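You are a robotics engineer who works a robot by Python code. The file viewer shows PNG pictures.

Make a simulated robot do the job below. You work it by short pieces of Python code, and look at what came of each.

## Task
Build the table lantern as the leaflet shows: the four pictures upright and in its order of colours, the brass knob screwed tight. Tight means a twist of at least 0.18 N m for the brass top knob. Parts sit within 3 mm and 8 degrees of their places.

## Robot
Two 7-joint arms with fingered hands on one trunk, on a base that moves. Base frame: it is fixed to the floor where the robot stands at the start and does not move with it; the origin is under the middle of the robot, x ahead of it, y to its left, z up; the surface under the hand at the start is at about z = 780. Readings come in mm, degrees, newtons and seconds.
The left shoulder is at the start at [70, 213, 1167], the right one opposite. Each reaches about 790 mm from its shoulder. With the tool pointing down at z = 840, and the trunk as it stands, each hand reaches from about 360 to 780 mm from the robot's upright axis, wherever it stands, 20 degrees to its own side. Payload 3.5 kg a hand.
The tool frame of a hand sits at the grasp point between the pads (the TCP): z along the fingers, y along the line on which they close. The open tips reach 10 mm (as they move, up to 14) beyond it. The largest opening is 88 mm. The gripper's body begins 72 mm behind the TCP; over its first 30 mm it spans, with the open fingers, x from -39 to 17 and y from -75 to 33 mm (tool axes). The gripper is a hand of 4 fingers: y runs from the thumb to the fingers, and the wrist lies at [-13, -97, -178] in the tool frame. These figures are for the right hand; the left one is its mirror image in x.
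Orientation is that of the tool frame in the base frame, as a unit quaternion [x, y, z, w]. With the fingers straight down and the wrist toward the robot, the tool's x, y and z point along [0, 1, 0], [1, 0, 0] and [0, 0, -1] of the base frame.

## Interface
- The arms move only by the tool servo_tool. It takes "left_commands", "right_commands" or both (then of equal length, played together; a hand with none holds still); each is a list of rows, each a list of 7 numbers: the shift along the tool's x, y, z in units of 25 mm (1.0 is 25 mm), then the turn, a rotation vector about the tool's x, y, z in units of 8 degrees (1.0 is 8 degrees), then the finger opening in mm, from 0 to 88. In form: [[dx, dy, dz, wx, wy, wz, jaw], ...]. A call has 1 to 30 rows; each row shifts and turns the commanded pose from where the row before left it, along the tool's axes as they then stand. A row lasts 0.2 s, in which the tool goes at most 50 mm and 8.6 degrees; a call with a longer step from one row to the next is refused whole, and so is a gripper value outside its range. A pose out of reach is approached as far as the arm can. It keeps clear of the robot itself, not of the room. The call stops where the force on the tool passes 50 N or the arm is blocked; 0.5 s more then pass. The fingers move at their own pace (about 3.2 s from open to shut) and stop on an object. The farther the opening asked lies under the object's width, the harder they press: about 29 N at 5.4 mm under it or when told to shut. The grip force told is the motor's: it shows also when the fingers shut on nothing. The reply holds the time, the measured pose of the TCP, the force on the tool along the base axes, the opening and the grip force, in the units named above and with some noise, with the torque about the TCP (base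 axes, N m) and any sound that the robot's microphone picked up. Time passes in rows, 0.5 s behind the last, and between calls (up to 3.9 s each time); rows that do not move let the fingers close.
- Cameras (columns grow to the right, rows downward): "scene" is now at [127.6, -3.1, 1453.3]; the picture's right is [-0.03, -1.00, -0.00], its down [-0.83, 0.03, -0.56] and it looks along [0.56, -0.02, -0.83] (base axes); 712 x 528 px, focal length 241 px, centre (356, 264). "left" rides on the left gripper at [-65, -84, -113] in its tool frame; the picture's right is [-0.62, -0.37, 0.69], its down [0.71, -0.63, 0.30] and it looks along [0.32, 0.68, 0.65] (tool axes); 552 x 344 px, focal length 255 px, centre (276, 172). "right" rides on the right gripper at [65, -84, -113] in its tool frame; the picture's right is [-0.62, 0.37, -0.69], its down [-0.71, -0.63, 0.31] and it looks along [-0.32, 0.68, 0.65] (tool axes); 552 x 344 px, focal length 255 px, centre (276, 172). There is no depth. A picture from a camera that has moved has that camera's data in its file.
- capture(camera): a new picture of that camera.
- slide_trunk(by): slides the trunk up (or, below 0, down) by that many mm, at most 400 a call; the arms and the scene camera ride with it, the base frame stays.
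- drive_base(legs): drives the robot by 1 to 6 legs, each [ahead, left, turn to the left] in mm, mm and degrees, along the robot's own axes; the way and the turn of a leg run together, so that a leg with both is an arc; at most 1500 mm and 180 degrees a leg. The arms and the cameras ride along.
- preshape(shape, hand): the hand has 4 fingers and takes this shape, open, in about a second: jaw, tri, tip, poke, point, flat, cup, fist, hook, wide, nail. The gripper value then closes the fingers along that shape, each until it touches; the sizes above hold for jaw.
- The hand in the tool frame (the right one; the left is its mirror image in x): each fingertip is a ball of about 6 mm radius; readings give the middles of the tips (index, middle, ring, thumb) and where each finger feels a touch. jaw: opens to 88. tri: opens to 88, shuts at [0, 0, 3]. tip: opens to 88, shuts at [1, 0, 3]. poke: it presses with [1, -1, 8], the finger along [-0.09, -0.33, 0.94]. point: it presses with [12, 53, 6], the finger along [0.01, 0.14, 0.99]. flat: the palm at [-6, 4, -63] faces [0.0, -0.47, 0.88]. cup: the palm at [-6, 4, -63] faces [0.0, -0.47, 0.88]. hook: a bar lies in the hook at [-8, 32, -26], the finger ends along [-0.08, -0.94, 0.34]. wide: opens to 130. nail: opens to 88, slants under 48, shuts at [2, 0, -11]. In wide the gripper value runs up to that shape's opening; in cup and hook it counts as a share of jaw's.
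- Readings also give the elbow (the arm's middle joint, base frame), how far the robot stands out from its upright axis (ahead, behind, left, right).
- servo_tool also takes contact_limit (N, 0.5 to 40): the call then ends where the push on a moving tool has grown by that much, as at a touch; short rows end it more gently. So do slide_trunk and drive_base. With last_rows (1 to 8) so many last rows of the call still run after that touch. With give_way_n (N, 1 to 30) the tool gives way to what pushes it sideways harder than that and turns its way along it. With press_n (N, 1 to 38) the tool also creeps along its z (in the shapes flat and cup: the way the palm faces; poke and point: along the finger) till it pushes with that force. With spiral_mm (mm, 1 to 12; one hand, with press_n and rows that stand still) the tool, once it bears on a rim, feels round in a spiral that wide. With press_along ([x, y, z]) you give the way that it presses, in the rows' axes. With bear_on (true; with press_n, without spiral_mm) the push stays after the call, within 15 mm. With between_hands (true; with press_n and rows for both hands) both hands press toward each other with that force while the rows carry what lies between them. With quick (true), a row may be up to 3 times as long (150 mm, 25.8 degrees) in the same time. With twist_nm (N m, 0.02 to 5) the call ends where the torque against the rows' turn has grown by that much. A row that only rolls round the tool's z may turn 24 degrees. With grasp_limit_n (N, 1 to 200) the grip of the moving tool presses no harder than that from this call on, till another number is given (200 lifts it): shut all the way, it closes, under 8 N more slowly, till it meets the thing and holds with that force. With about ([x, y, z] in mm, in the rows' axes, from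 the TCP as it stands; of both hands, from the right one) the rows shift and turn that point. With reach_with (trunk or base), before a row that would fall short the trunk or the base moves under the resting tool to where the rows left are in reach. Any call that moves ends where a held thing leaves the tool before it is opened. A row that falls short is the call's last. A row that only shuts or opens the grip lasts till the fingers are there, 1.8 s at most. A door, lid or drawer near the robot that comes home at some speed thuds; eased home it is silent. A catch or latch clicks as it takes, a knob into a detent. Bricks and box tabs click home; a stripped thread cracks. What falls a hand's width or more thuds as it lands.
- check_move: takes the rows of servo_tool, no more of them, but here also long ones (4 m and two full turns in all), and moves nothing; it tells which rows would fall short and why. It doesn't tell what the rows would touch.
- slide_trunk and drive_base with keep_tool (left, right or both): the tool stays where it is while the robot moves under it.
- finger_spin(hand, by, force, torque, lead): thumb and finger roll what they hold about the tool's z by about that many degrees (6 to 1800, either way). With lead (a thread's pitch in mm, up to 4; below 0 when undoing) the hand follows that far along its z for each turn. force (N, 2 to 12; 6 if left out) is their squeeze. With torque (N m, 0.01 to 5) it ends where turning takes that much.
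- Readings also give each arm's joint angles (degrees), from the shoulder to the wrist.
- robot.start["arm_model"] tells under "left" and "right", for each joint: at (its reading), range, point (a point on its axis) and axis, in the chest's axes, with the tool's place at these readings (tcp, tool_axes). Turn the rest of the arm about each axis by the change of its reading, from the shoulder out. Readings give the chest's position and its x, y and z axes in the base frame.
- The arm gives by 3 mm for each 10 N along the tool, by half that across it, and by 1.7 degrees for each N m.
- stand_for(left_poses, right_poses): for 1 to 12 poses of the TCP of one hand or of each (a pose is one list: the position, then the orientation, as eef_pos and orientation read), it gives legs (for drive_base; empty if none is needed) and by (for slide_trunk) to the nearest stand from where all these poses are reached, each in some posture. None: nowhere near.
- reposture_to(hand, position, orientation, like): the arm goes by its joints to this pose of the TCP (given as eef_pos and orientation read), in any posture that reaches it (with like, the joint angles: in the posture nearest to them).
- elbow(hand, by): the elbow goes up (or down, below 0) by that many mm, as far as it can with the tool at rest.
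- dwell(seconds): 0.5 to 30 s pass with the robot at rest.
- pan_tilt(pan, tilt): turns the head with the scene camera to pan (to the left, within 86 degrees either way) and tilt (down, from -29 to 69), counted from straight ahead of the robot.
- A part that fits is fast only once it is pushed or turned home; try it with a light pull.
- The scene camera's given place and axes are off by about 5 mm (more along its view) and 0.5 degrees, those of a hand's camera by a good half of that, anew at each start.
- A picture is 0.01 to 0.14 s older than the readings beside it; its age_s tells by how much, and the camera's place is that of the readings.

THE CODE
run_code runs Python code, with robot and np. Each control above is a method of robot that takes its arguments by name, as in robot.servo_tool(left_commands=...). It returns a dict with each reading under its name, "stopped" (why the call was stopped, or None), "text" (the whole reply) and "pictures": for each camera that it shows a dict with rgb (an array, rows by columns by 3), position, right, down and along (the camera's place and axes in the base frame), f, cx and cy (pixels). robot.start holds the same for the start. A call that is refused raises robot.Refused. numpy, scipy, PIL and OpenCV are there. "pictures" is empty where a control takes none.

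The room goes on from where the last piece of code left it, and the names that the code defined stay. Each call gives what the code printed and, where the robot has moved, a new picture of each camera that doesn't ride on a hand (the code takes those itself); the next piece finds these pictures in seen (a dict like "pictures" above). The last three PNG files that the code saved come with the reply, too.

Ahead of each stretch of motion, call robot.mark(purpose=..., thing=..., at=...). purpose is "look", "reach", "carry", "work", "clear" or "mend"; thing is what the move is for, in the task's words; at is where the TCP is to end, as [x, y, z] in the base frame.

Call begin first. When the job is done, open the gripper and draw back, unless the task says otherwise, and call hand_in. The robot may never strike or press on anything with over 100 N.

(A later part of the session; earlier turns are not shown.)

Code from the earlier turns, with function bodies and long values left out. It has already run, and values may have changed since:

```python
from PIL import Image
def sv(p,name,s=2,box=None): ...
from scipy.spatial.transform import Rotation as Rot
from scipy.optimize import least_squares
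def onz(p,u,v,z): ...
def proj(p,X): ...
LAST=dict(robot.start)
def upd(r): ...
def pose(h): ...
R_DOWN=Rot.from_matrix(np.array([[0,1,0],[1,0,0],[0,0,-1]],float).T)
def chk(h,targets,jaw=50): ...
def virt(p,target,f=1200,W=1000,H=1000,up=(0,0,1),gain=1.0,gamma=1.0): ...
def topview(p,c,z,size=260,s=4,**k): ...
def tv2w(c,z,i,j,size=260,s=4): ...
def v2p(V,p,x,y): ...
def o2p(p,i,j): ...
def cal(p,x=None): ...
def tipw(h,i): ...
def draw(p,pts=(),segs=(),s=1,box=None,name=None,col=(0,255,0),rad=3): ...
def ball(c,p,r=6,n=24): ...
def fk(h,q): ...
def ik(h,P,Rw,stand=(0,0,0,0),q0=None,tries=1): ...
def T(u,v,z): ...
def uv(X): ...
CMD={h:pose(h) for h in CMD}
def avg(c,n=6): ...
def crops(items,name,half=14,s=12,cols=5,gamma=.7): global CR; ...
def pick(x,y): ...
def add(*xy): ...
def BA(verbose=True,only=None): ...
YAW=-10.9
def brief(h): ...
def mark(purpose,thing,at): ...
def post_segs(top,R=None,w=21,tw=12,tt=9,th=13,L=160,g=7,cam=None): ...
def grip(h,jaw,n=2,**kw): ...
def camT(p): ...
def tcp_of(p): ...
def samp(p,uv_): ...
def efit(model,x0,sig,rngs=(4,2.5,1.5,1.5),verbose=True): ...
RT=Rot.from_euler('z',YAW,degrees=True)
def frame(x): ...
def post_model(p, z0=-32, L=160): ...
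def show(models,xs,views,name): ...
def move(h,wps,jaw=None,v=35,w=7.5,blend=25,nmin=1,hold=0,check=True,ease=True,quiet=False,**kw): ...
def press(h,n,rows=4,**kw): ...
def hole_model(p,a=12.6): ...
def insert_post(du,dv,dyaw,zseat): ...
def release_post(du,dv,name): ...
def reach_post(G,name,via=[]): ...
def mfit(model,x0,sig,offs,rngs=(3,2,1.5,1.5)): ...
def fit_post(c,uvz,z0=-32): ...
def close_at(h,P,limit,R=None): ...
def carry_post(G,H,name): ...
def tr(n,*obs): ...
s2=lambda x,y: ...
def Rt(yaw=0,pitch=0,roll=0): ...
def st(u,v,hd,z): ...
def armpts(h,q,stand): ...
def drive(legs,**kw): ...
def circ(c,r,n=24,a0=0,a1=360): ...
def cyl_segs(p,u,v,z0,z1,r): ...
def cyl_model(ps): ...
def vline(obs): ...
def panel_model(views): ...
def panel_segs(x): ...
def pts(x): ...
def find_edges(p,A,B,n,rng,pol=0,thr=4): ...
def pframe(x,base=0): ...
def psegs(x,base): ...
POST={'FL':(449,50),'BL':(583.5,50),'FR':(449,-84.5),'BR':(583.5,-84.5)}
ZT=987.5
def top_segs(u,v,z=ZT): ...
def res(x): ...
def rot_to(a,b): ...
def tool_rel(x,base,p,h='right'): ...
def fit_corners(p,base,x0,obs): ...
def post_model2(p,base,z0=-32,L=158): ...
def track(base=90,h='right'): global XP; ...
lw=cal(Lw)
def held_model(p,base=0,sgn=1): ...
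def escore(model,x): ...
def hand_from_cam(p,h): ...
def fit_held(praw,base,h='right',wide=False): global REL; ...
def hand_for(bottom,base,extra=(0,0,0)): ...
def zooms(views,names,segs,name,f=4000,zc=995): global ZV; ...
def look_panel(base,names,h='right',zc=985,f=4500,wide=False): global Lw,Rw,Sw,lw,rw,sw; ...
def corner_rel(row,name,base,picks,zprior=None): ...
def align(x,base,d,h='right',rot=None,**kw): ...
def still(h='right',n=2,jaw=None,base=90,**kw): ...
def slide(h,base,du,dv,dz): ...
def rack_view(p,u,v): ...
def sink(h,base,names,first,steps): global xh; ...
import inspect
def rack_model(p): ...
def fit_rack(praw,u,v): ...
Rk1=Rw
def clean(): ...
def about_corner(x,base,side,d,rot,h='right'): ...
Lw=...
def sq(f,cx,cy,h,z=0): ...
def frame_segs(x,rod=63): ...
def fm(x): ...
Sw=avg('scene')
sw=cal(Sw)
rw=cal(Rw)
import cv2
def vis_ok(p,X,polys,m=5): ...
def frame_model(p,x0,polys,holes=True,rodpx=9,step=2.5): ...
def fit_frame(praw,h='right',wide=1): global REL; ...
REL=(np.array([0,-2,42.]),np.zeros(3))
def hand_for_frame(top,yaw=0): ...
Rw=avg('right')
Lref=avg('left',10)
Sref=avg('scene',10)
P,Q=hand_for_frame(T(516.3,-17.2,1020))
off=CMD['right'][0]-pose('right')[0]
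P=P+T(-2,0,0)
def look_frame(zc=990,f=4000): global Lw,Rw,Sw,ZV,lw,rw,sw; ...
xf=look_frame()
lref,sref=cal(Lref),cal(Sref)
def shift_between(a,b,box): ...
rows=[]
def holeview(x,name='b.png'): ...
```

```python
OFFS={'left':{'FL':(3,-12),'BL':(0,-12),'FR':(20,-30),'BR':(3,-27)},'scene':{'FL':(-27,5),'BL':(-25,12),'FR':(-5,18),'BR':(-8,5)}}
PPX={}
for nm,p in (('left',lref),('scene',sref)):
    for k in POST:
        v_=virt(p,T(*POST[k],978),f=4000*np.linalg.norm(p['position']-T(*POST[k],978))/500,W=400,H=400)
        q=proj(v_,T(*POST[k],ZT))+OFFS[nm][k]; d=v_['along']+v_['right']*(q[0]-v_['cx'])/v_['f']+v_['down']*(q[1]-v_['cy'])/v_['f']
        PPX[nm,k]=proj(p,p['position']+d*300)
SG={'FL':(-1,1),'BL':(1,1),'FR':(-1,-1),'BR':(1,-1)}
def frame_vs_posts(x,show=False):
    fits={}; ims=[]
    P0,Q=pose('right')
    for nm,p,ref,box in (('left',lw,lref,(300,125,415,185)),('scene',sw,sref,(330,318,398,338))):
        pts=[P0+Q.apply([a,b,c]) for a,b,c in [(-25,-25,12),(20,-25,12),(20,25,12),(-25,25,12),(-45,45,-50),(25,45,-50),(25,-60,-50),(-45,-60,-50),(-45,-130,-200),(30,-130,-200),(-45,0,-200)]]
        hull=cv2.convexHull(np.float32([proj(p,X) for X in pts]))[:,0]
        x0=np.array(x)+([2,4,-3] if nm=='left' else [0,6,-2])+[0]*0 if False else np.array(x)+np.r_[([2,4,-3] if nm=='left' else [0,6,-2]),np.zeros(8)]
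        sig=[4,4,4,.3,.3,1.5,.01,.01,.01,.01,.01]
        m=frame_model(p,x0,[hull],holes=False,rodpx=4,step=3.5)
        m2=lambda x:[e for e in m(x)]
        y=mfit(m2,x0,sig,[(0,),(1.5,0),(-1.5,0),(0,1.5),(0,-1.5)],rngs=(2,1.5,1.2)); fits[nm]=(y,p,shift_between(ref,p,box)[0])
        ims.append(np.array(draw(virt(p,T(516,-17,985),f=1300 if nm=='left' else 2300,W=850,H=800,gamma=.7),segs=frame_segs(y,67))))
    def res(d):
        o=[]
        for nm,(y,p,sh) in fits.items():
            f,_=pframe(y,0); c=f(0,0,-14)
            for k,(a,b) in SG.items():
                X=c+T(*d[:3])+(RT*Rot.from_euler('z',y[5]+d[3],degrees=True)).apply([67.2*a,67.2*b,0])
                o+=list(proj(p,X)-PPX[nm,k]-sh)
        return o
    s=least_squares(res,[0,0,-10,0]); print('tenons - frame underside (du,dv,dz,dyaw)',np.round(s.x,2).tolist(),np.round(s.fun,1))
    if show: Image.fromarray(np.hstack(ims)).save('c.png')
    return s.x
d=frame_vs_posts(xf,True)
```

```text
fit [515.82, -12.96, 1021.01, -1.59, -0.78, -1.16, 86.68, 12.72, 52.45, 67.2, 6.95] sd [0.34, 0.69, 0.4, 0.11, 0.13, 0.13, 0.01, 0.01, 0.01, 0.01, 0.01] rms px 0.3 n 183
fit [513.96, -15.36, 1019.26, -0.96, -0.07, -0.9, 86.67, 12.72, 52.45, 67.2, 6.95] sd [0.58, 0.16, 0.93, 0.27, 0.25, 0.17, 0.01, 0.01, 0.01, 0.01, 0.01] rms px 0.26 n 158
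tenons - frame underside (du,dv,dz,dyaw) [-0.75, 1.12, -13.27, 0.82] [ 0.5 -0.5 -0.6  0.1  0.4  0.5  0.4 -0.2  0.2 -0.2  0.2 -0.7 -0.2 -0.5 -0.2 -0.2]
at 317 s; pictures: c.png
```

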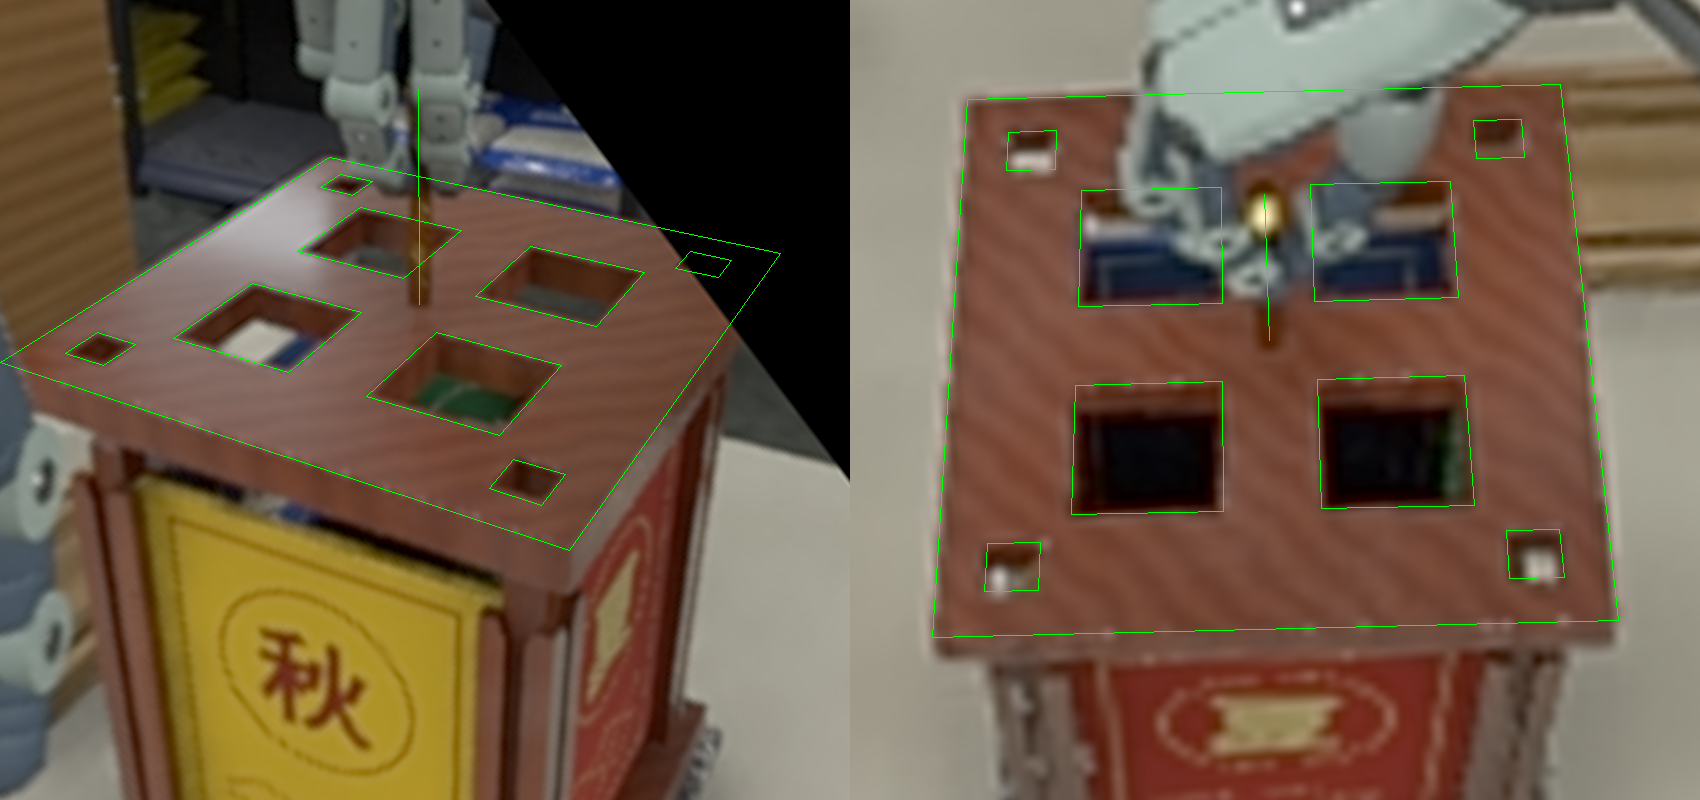

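```python
def frame_goal(x,d,level=1.0):
    f,R=pframe(x,0); Rn=RT*Rot.from_rotvec(np.radians([x[3]*(1-level),x[4]*(1-level),x[5]+d[3]])); dR=Rn*R.inv()
    P0,Q=CMD['right']; lever=Q.apply(REL[0])+R.apply([0,0,-14])
    return (P0+lever+T(*d[:3])-dR.apply(lever),dR*Q)
r=move('right',[frame_goal(xf,(-1.2,0.9,-10.5,0.95))],v=4,contact_limit=2)
xf=look_frame(); ZT0=ZT; ZT=992; holeview(xf,'a.png'); ZT=ZT0; d=frame_vs_posts(xf)
```

```text
right t 318.7 uvz [ 512.9  -18.7 1051.5] ypr [85.7  4.3 -0.9] Fuv [ 0.4 -0.4 -3. ] Muv [-0.01, 0.02, -0.02] w 0.3 g 6.4 stop None
     right_fingertips: [[7.1, 1.9, 2.2], [-7.3, 6.9, 2.9], [-21.4, -3.3, -54.9], [-0.5, -6.4, 2.8]]
     right_touch: [[1.2, 1.8, 0.3], [-5.3, 4.2, 2.7], -, [-0.5, -0.3, 3.1]]
fit [512.5, -20.64, 1007.77, -0.06, -0.5, -0.17, 86.67, 12.71, 52.46, 67.2, 6.96] sd [0.07, 0.09, 0.13, 0.13, 0.15, 0.07, 0.01, 0.01, 0.01, 0.01, 0.01] rms px 0.25 n 81
fit [512.49, -20.59, 1007.76, -0.02, -0.57, -0.19, 86.68, 12.72, 52.45, 67.2, 6.95] sd [0.04, 0.06, 0.08, 0.08, 0.1, 0.04, 0.01, 0.01, 0.01, 0.01, 0.01] rms px 0.23 n 208
in hand (array([-0.2, -3.1, 43.6]), array([ 0.2,  4.3, -6.7]))
fit [515.48, -13.15, 1009.85, -0.83, -1.22, -0.48, 86.68, 12.72, 52.45, 67.2, 6.95] sd [0.32, 0.67, 0.41, 0.11, 0.13, 0.13, 0.01, 0.01, 0.01, 0.01, 0.01] rms px 0.33 n 182
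fit [513.52, -14.87, 1008.45, 0.11, -0.62, -0.31, 86.68, 12.72, 52.45, 67.2, 6.95] sd [0.57, 0.16, 0.95, 0.27, 0.24, 0.17, 0.01, 0.01, 0.01, 0.01, 0.01] rms px 0.2 n 161
tenons - frame underside (du,dv,dz,dyaw) [-0.26, 0.67, -2.42, 0.16] [ 0.5 -0.6 -0.5 -0.   0.4  0.6  0.5 -0.1  0.2 -0.3  0.2 -0.7 -0.3 -0.5 -0.2 -0.2]
at 319 s; pictures: scene, b.png, a.png
```

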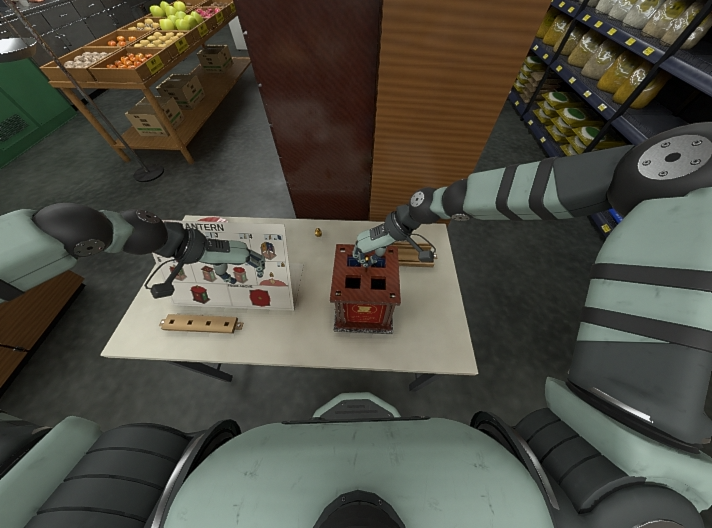

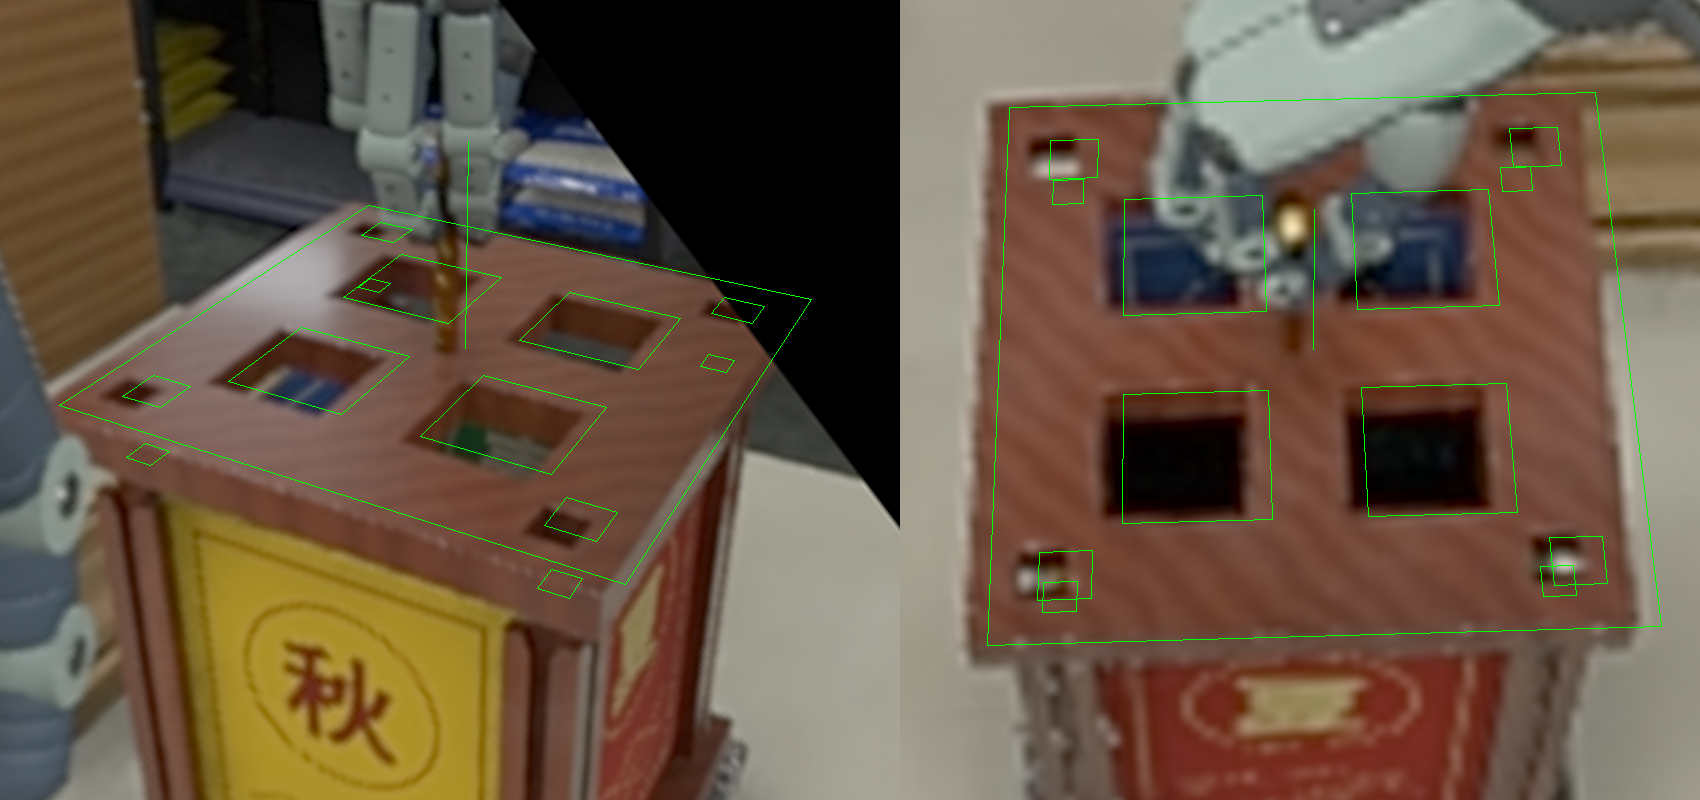

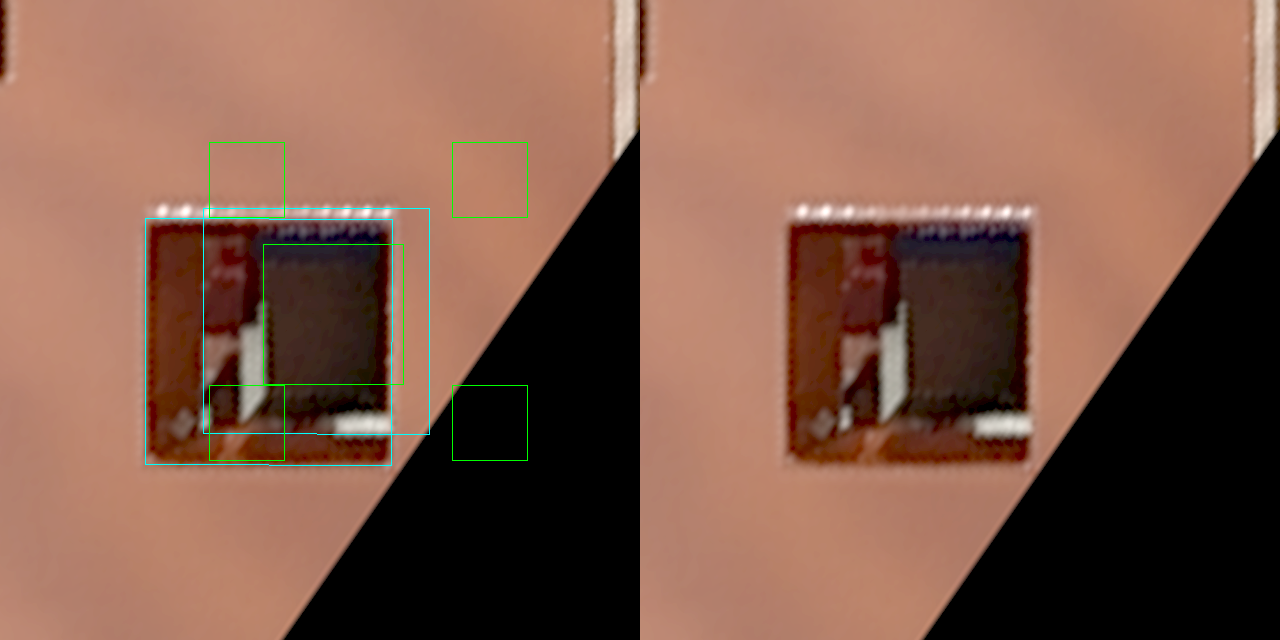

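```python
rel0=REL[1].copy()
r=move('right',[frame_goal(xf,(-0.4,0.15,-8,0.25))],v=3,contact_limit=2.5)
xf=look_frame(); d=frame_vs_posts(xf)
if not r['stopped'] and np.abs(REL[1]-rel0)[:2].max()<1.0:
    r=move('right',[(CMD['right'][0]-[0,0,11],None)],v=3,contact_limit=4)
    xf=look_frame(); d=frame_vs_posts(xf)
```

```text
right t 319.8 uvz [ 513.2  -17.7 1043.4] ypr [85.7  4.1 -0.3] Fuv [ 0.2  0.7 -2.3] Muv [-0.02, -0.0, 0.0] w 0.3 g 5.7 stop None
     right_fingertips: [[7.1, 1.9, 2.2], [-7.3, 6.9, 2.9], [-21.4, -3.3, -54.9], [-0.5, -6.4, 2.8]]
     right_touch: [[1.7, 2.3, 1.0], [-4.9, 5.3, 3.5], -, [-1.2, -0.4, 3.2]]
fit [513.06, -19.64, 998.86, 0.29, -0.4, -0.13, 86.67, 12.71, 52.46, 67.2, 6.96] sd [0.07, 0.1, 0.13, 0.13, 0.15, 0.07, 0.01, 0.01, 0.01, 0.01, 0.01] rms px 0.26 n 81
fit [513.05, -19.6, 998.83, 0.3, -0.43, -0.14, 86.68, 12.72, 52.45, 67.2, 6.95] sd [0.04, 0.06, 0.08, 0.08, 0.1, 0.04, 0.01, 0.01, 0.01, 0.01, 0.01] rms px 0.23 n 206
in hand (array([-0.4, -2.8, 43.6]), array([-0.1,  3.9, -6.6]))
fit [515.6, -13.04, 1001.25, -0.38, -0.89, -0.33, 86.68, 12.72, 52.45, 67.2, 6.95] sd [0.3, 0.64, 0.4, 0.12, 0.14, 0.13, 0.01, 0.01, 0.01, 0.01, 0.01] rms px 0.28 n 186
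fit [513.35, -14.35, 1000.29, 0.29, -0.37, -0.14, 86.68, 12.72, 52.45, 67.2, 6.95] sd [0.57, 0.16, 0.96, 0.27, 0.25, 0.17, 0.01, 0.01, 0.01, 0.01, 0.01] rms px 0.25 n 160
tenons - frame underside (du,dv,dz,dyaw) [-0.11, 0.18, 6.0, 0.0] [ 0.4 -0.6 -0.5 -0.1  0.4  0.6  0.5 -0.2  0.1 -0.3  0.2 -0.8 -0.3 -0.5 -0.2 -0.2]
right t 321.5 uvz [ 514.2  -17.2 1035.6] ypr [85.7  4.3 -0.4] Fuv [-1.3 -0.8 -1.4] Muv [-0.02, 0.01, -0.03] w 0.3 g 6.2 stop stopped in row 5 (right hand): the force on the tool changed by as much as was asked; the commanded pose now lies on the row's line, as far along as the tool got
     right_fingertips: [[7.1, 1.9, 2.2], [-7.3, 6.9, 2.9], [-21.4, -3.3, -54.9], [-0.5, -6.4, 2.8]]
     right_touch: [[3.3, 1.4, 0.5], [-5.3, 4.4, 2.8], -, [-1.4, -1.5, 3.1]]
     stopped in row 5 (right hand): the force on the tool changed by as much as was asked; the commanded pose now lies on the row's line, as far along as the tool got
fit [513.21, -18.3, 992.06, -0.08, 0.29, 0.16, 86.67, 12.71, 52.46, 67.2, 6.96] sd [0.06, 0.09, 0.13, 0.13, 0.15, 0.07, 0.01, 0.01, 0.01, 0.01, 0.01] rms px 0.24 n 81
fit [513.2, -18.23, 991.99, -0.08, 0.25, 0.15, 86.68, 12.72, 52.45, 67.2, 6.95] sd [0.04, 0.06, 0.08, 0.08, 0.1, 0.04, 0.01, 0.01, 0.01, 0.01, 0.01] rms px 0.23 n 204
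in hand (array([ 0., -3., 43.]), array([ 0.5,  4.2, -6.4]))
fit [514.62, -10.67, 995.64, -0.36, 0.05, 0.06, 86.68, 12.72, 52.45, 67.2, 6.95] sd [0.29, 0.61, 0.39, 0.12, 0.13, 0.13, 0.01, 0.01, 0.01, 0.01, 0.01] rms px 0.29 n 191
fit [513.24, -13.35, 993.47, -0.07, 0.31, -0.05, 86.68, 12.72, 52.45, 67.2, 6.95] sd [0.59, 0.16, 0.98, 0.27, 0.24, 0.17, 0.01, 0.01, 0.01, 0.01, 0.01] rms px 0.19 n 157
tenons - frame underside (du,dv,dz,dyaw) [0.41, -1.0, 12.35, -0.32] [ 0.6 -0.6 -0.6  0.2  0.4  0.4  0.4 -0.1  0.2 -0.4  0.4 -0.8 -0.3 -0.4 -0.1 -0.1]
at 321 s; pictures: scene, a.png, b.png
```

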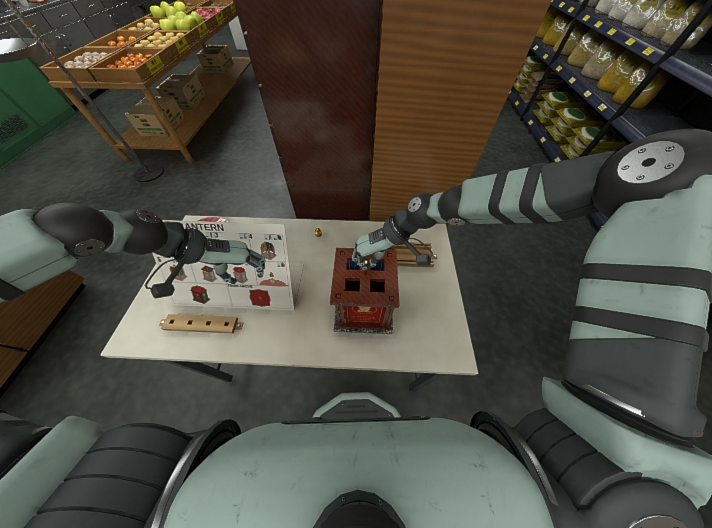

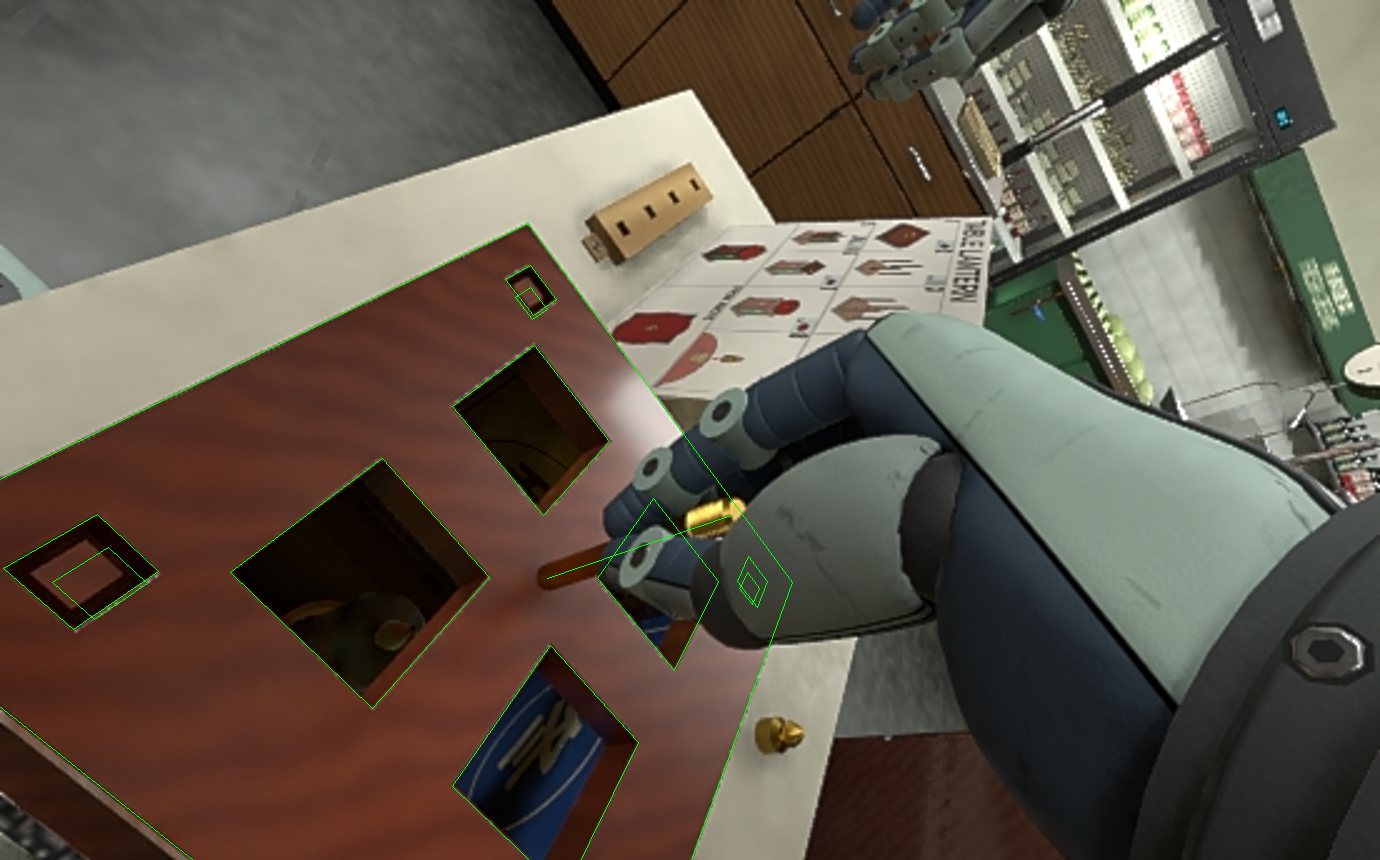

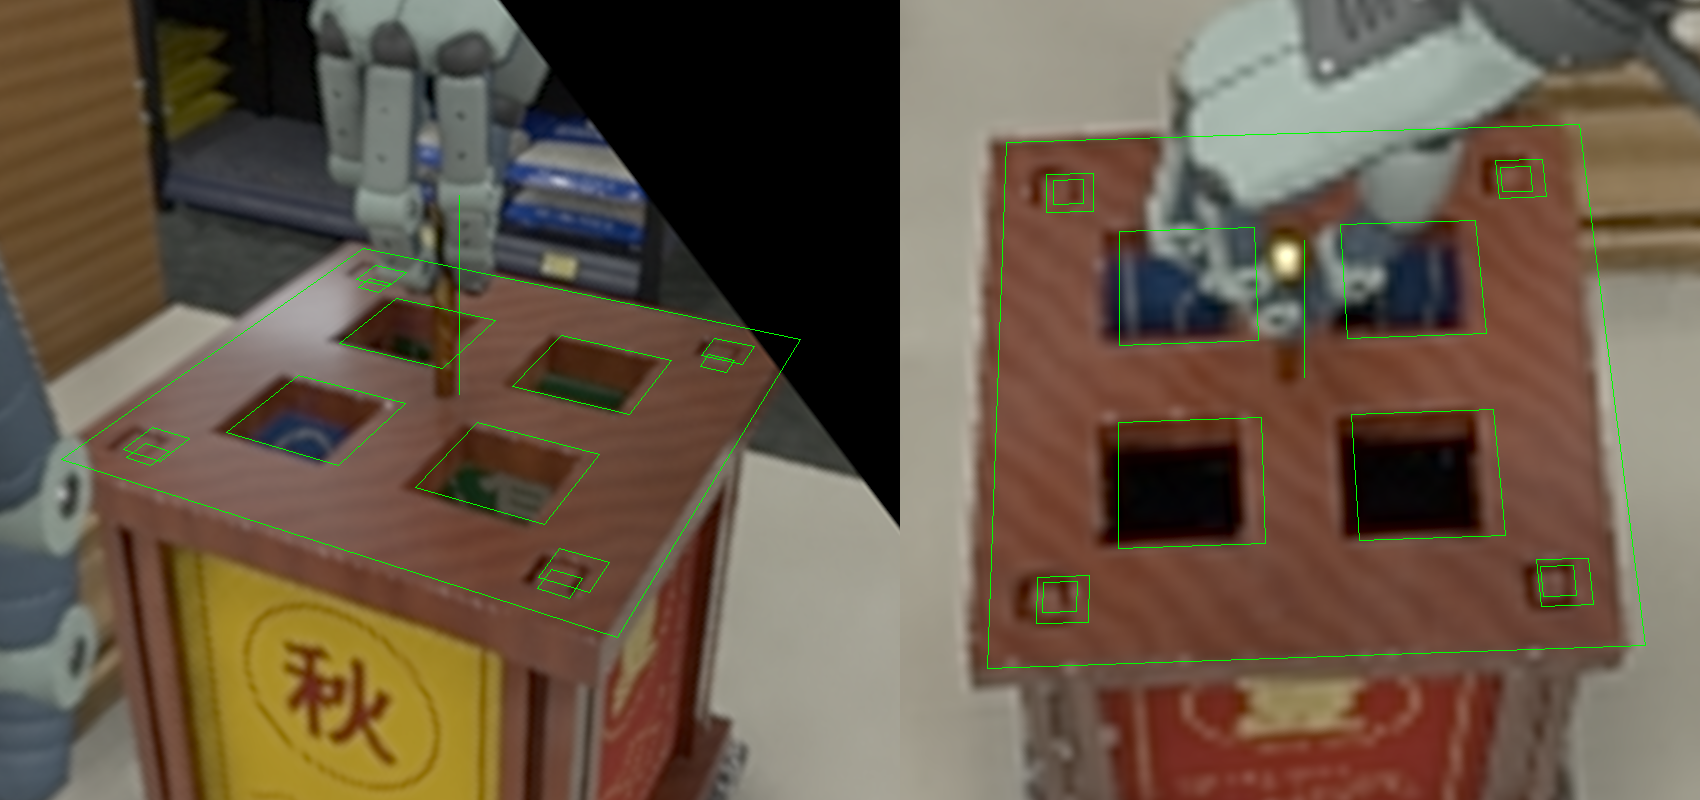

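```python
XF_R=xf.copy(); Lf=Lw; Sf=Sw; Rf=Rw
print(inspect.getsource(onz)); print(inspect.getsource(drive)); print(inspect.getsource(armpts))
for q in [(537,0),(610,100)]: print(uv(onz(rw,q[0]/2.5,q[1]/2.5,0)))
sv(Lw,'a.png',5,(190,230,440,344))
k1=cal(Rk1)
A=np.array(draw(virt(k1,T(825,181,797),f=4000,W=600,H=600,gamma=.7))); B=np.array(draw(virt(rw,T(825,181,797),f=5500,W=600,H=600,gamma=.7)))
Image.fromarray(np.hstack([A,B])).save('b.png')
print(np.linalg.norm(k1['position']-T(825,181,797)),np.linalg.norm(rw['position']-T(825,181,797)),uv(k1['position']),uv(rw['position']))
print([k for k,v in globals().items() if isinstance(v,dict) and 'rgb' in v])
```

```text
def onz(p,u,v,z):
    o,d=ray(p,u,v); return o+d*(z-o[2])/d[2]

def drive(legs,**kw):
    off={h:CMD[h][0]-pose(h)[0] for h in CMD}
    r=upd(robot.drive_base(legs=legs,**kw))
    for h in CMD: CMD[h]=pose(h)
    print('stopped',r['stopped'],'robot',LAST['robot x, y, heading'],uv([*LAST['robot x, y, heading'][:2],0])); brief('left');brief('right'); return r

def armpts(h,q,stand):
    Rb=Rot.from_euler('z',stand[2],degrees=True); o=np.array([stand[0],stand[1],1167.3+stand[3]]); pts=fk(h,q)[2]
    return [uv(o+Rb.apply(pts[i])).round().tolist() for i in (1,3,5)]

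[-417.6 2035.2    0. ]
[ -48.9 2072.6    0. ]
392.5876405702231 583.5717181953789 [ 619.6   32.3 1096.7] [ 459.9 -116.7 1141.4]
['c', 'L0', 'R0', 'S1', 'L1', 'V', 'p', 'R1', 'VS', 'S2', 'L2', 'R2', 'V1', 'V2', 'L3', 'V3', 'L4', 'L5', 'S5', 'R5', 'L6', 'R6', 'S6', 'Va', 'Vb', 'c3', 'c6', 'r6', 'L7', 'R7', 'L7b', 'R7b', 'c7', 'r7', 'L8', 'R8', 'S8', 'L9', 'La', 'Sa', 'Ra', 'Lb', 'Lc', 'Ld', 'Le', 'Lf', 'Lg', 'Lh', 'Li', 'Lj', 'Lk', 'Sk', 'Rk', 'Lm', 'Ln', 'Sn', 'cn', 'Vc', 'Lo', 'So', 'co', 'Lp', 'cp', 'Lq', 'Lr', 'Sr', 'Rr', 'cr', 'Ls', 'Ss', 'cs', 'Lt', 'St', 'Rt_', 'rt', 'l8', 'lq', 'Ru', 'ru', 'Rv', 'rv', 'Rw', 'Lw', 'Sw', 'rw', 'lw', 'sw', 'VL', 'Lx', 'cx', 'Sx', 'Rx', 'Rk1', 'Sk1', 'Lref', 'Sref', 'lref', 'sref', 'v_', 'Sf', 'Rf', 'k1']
at 321 s; pictures: a.png, b.png
```

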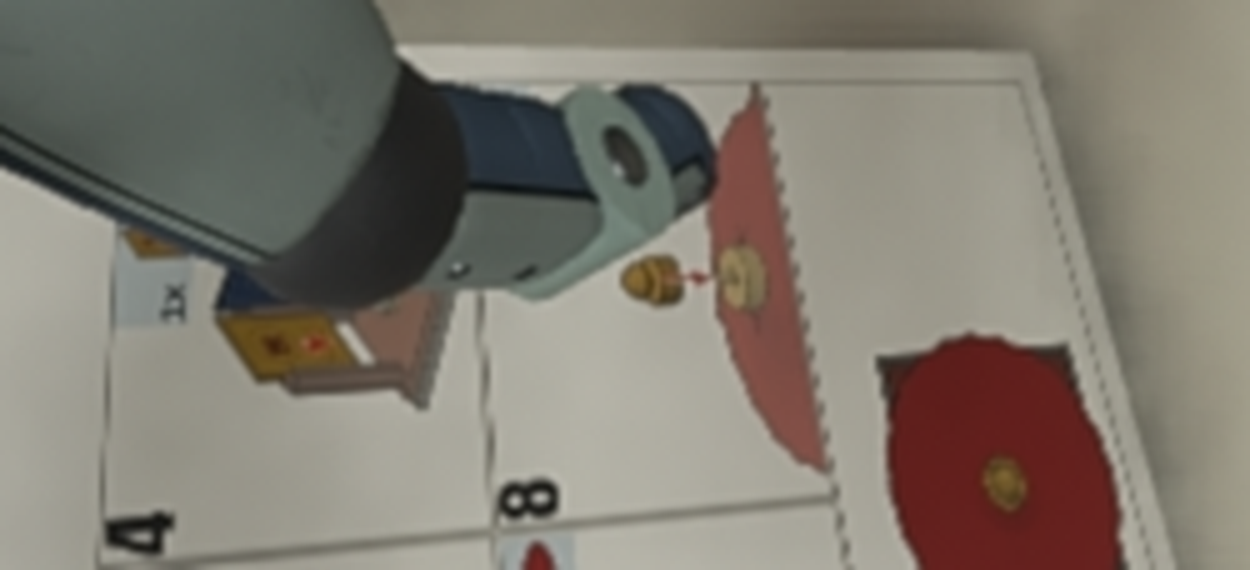

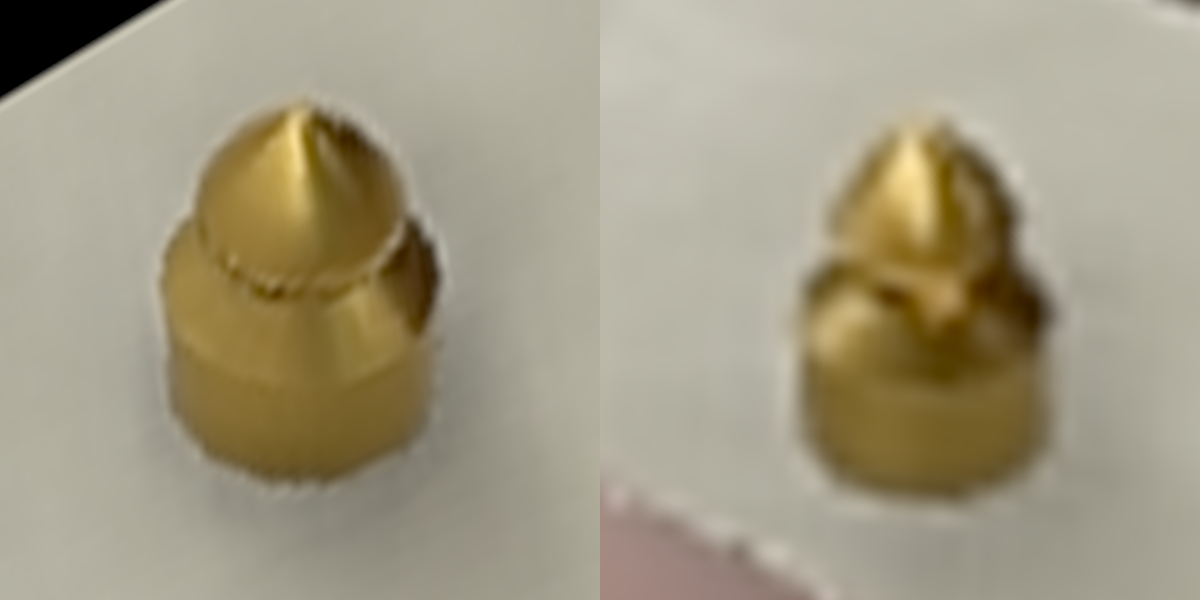

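```python
qL=LAST['left_joint angles']; qR=LAST['right_joint angles']
print('roof pick')
for (u,v,hd,z) in [(113,560,-35,80),(113,560,-35,30),(100,600,-45,80),(113,560,-45,40),(90,620,-35,30)]:
    for yaw in (-60,-80):
        S=st(u,v,hd,z); e=ik('left',T(805,640,835),Rt(yaw),S,qL,tries=2); e2=ik('left',T(790,640,1150),Rt(yaw),S,e[3],tries=1)
        print((u,v,hd,z),yaw,e[:3],armpts('left',e[3],S),e2[:3])
print('stand B')
for (u,v,hd,z) in [(113,200,15,30),(113,200,25,30),(113,260,10,0),(113,150,20,30),(113,100,20,0),(120,300,0,0)]:
    S=st(u,v,hd,z); out=[]
    for yaw in (20,45): out.append(ik('right',T(825,181,793),Rt(yaw),S,qR,tries=2)[:3])
    out.append('|')
    for yaw in (-40,-70): out.append(ik('left',T(516,-17,1100),Rt(yaw),S,qL,tries=2)[:3])
    out.append('|')
    for yaw in (-30,20,70): out.append(ik('right',T(516,-17,1070),Rt(yaw),S,qR,tries=2)[:3])
    print((u,v,hd,z),out)
```

```text
roof pick
(113, 560, -35, 80) -60 (0.0, 4, 59) [[290.0, 697.0, 1248.0], [578.0, 766.0, 1230.0], [767.0, 730.0, 1013.0]] (0.0, 1, 26)
(113, 560, -35, 80) -80 (0.0, 4, 41) [[290.0, 697.0, 1248.0], [573.0, 764.0, 1191.0], [801.0, 738.0, 1013.0]] (0.0, 5, 27)
(113, 560, -35, 30) -60 (0.0, 1, 63) [[290.0, 697.0, 1198.0], [571.0, 789.0, 1223.0], [767.0, 730.0, 1013.0]] (0.0, 1, 22)
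(113, 560, -35, 30) -80 (0.0, 4, 54) [[290.0, 697.0, 1198.0], [576.0, 776.0, 1195.0], [801.0, 738.0, 1013.0]] (0.0, 1, 24)
(100, 600, -45, 80) -60 (0.0, 4, 63) [[298.0, 704.0, 1248.0], [586.0, 776.0, 1236.0], [767.0, 730.0, 1013.0]] (0.0, 1, 24)
(100, 600, -45, 80) -80 (0.0, 4, 45) [[298.0, 704.0, 1248.0], [584.0, 766.0, 1200.0], [801.0, 738.0, 1013.0]] (0.0, 1, 22)
(113, 560, -45, 40) -60 (0.0, 1, 62) [[311.0, 664.0, 1208.0], [562.0, 822.0, 1203.0], [767.0, 730.0, 1013.0]] (0.0, 5, 0)
(113, 560, -45, 40) -80 (0.0, 4, 59) [[311.0, 664.0, 1208.0], [590.0, 766.0, 1211.0], [801.0, 738.0, 1013.0]] (0.0, 1, 13)
(90, 620, -35, 30) -60 (0.0, 4, 60) [[267.0, 757.0, 1198.0], [560.0, 799.0, 1209.0], [767.0, 730.0, 1013.0]] (0.0, 1, 28)
(90, 620, -35, 30) -80 (0.0, 4, 41) [[267.0, 757.0, 1198.0], [560.0, 790.0, 1168.0], [801.0, 738.0, 1013.0]] (0.0, 1, 33)
stand B
(113, 200, 15, 30) [(0.0, 2, 36), (0.0, 4, 25), '|', (24.0, 2, 0), (10.8, 2, 0), '|', (24.1, 4, 0), (13.4, 4, 0), (0.0, 4, 14)]
(113, 200, 25, 30) [(0.0, 2, 51), (0.0, 4, 50), '|', (55.0, 2, 0), (45.0, 2, 0), '|', (42.9, 4, 0), (24.5, 4, 0), (0.0, 4, 11)]
(113, 260, 10, 0) [(0.0, 2, 38), (0.0, 4, 26), '|', (44.4, 2, 0), (30.1, 2, 0), '|', (5.3, 4, 0), (0.0, 4, 6), (0.0, 1, 12)]
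(113, 150, 20, 30) [(0.0, 2, 37), (0.0, 4, 32), '|', (9.0, 2, 0), (0.0, 2, 1), '|', (30.2, 4, 0), (29.7, 4, 0), (0.0, 4, 7)]
(113, 100, 20, 0) [(0.0, 2, 30), (0.0, 4, 29), '|', (0.0, 2, 7), (0.0, 2, 10), '|', (12.6, 4, 0), (25.0, 4, 0), (0.0, 4, 6)]
(120, 300, 0, 0) [(0.0, 2, 22), (14.2, 4, 9), '|', (37.9, 2, 0), (20.4, 2, 0), '|', (0.0, 1, 3), (0.0, 5, 5), (0.0, 1, 15)]
at 321 s; pictures: none, as the robot has not moved
```

```python
mark('clear','top frame',T(505,-40,1115))
grip('right',36,1)
CMD['right']=(pose('right')[0],CMD['right'][1]); P0=CMD['right'][0]
move('right',[(P0+[0,0,45],None),(T(500,-70,1120),Rt(60))],v=25,blend=15)
Lf2=avg('left',10); Sf2=avg('scene',10)
def leg_to(u,v,hd):
    x,y,h=LAST['robot x, y, heading']; th=YAW+hd-h
    d=Rot.from_euler('z',-h-th/2,degrees=True).apply(T(u,v,0)-[x,y,0])/np.sinc(np.radians(th/2)/np.pi)
    return [float(round(d[0],1)),float(round(d[1],1)),float(round(th,1))]
mark('reach','roof',T(805,640,835))
leg=leg_to(95,590,-35); print(leg)
r=drive([leg])
Lw=avg('left'); Sw=avg('scene'); sv(Lw,'a.png',2); sv(Lf2,'b.png',4,(230,0,430,200));
```

```text
right t 323.2 uvz [ 514.6  -17.8 1035.7] ypr [85.5  4.3 -0.4] Fuv [0.3 0.5 0. ] Muv [0.01, 0.0, 0.0] w 35.0 g 0.1 stop None
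     right_mean force: [-0.18, -0.14, 0.16]
     right_fingertips: [[7.2, 24.3, 2.9], [-7.3, 24.1, 3.6], [-20.2, -5.6, -47.8], [0.1, -23.8, 2.7]]
right t 325.5 uvz [ 499.8  -71.5 1121.2] ypr [48.9 -0.   0.1] Fuv [ 0.6 -1.  -0.2] Muv [-0.01, 0.02, 0.0] w 35.3 g 0.0 stop None
     right_fingertips: [[7.2, 24.3, 2.9], [-7.3, 24.1, 3.6], [-20.2, -5.6, -47.8], [0.1, -23.8, 2.7]]
[-119.7, 605.6, -39.2]
stopped None robot [209.9, 572.4, -46.7] [ 97.9 601.8   0. ]
left t 329.4 uvz [ 572.2  552.  1085. ] ypr [-115.3   -0.     0. ] Fuv [ 0.1  0.4 -0.6] Muv [0.03, -0.04, 0.02] w 44.0 g 0.0 stop None
     left_fingertips: [[-6.7, 27.8, 3.6], [8.1, 28.4, 3.0], [21.2, -5.9, -46.5], [0.5, -29.3, 3.2]]
right t 329.4 uvz [ 408.   265.4 1120.9] ypr [8.8 0.1 0.2] Fuv [-0.9 -0.6  0.2] Muv [-0.02, -0.0, -0.02] w 35.3 g 0.1 stop None
     right_fingertips: [[7.2, 24.3, 2.9], [-7.3, 24.1, 3.6], [-20.2, -5.6, -47.8], [0.1, -23.8, 2.7]]
at 329 s; pictures: scene, a.png, b.png
```

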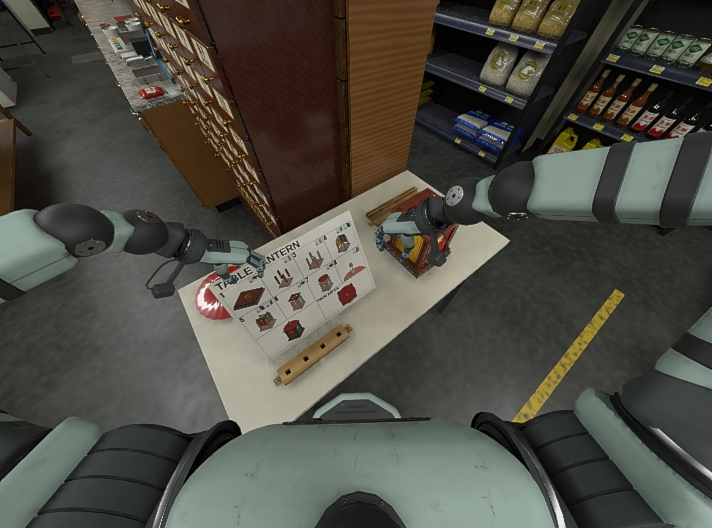

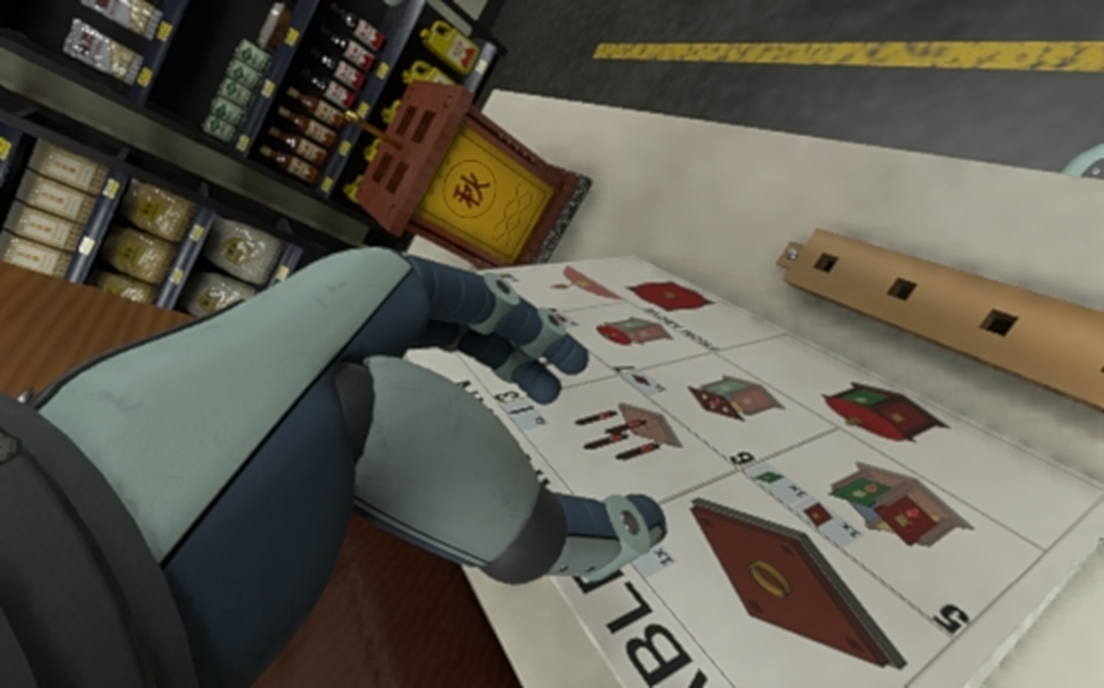

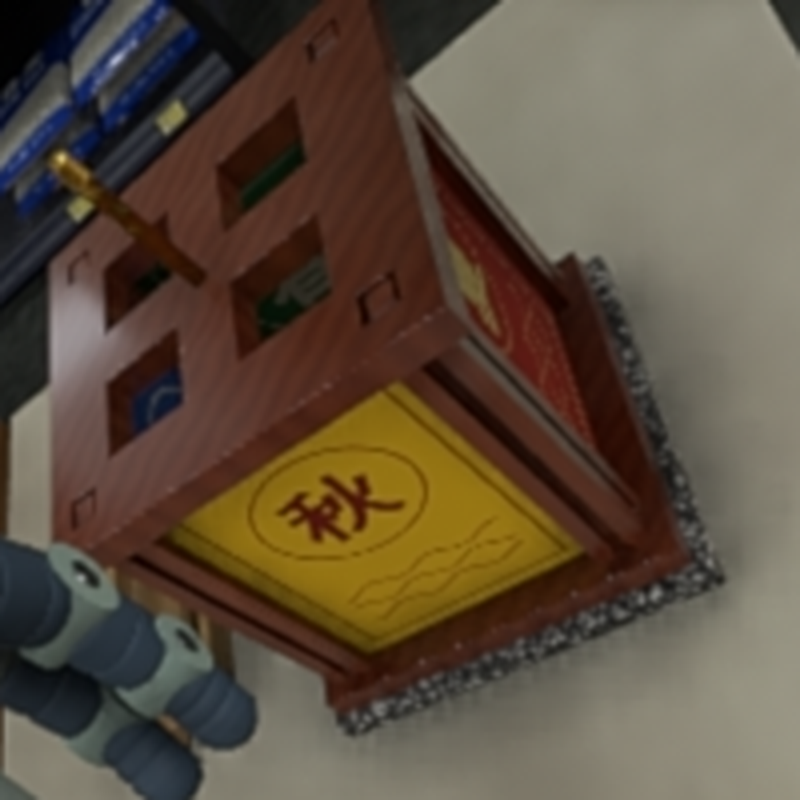

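```python
sw=cal(Sw)
LF=[T(486,219,783),T(486,642,783),T(636,642,1046),T(636,219,1046)]
segs=[(LF[i],LF[(i+1)%4]) for i in range(4)]+[(T(317,-357,783),T(317,784,783)),(T(317,784,783),T(916,784,783)),(T(916,784,783),T(916,-357,783))]
C=[T(805+97*np.cos(a),640+97*np.sin(a),785) for a in np.linspace(0,2*np.pi,37)]
draw(sw,segs=segs+list(zip(C[:-1],C[1:])),s=4,box=(160,160,520,430),name='b.png')
print(chk('left',[(T(740,650,1115),Rt(-80)),(T(805,640,950),Rt(-70)),(T(805,640,825),Rt(-70))])['text'])
```

```text
every row is in reach
left fingertips at the last pose, as now bent (base frame): [[910.0, 448.0, 822.0], [924.0, 450.0, 822.0], [932.0, 486.0, 872.0], [908.0, 505.0, 823.0]]
at 329 s; pictures: scene, b.png
```

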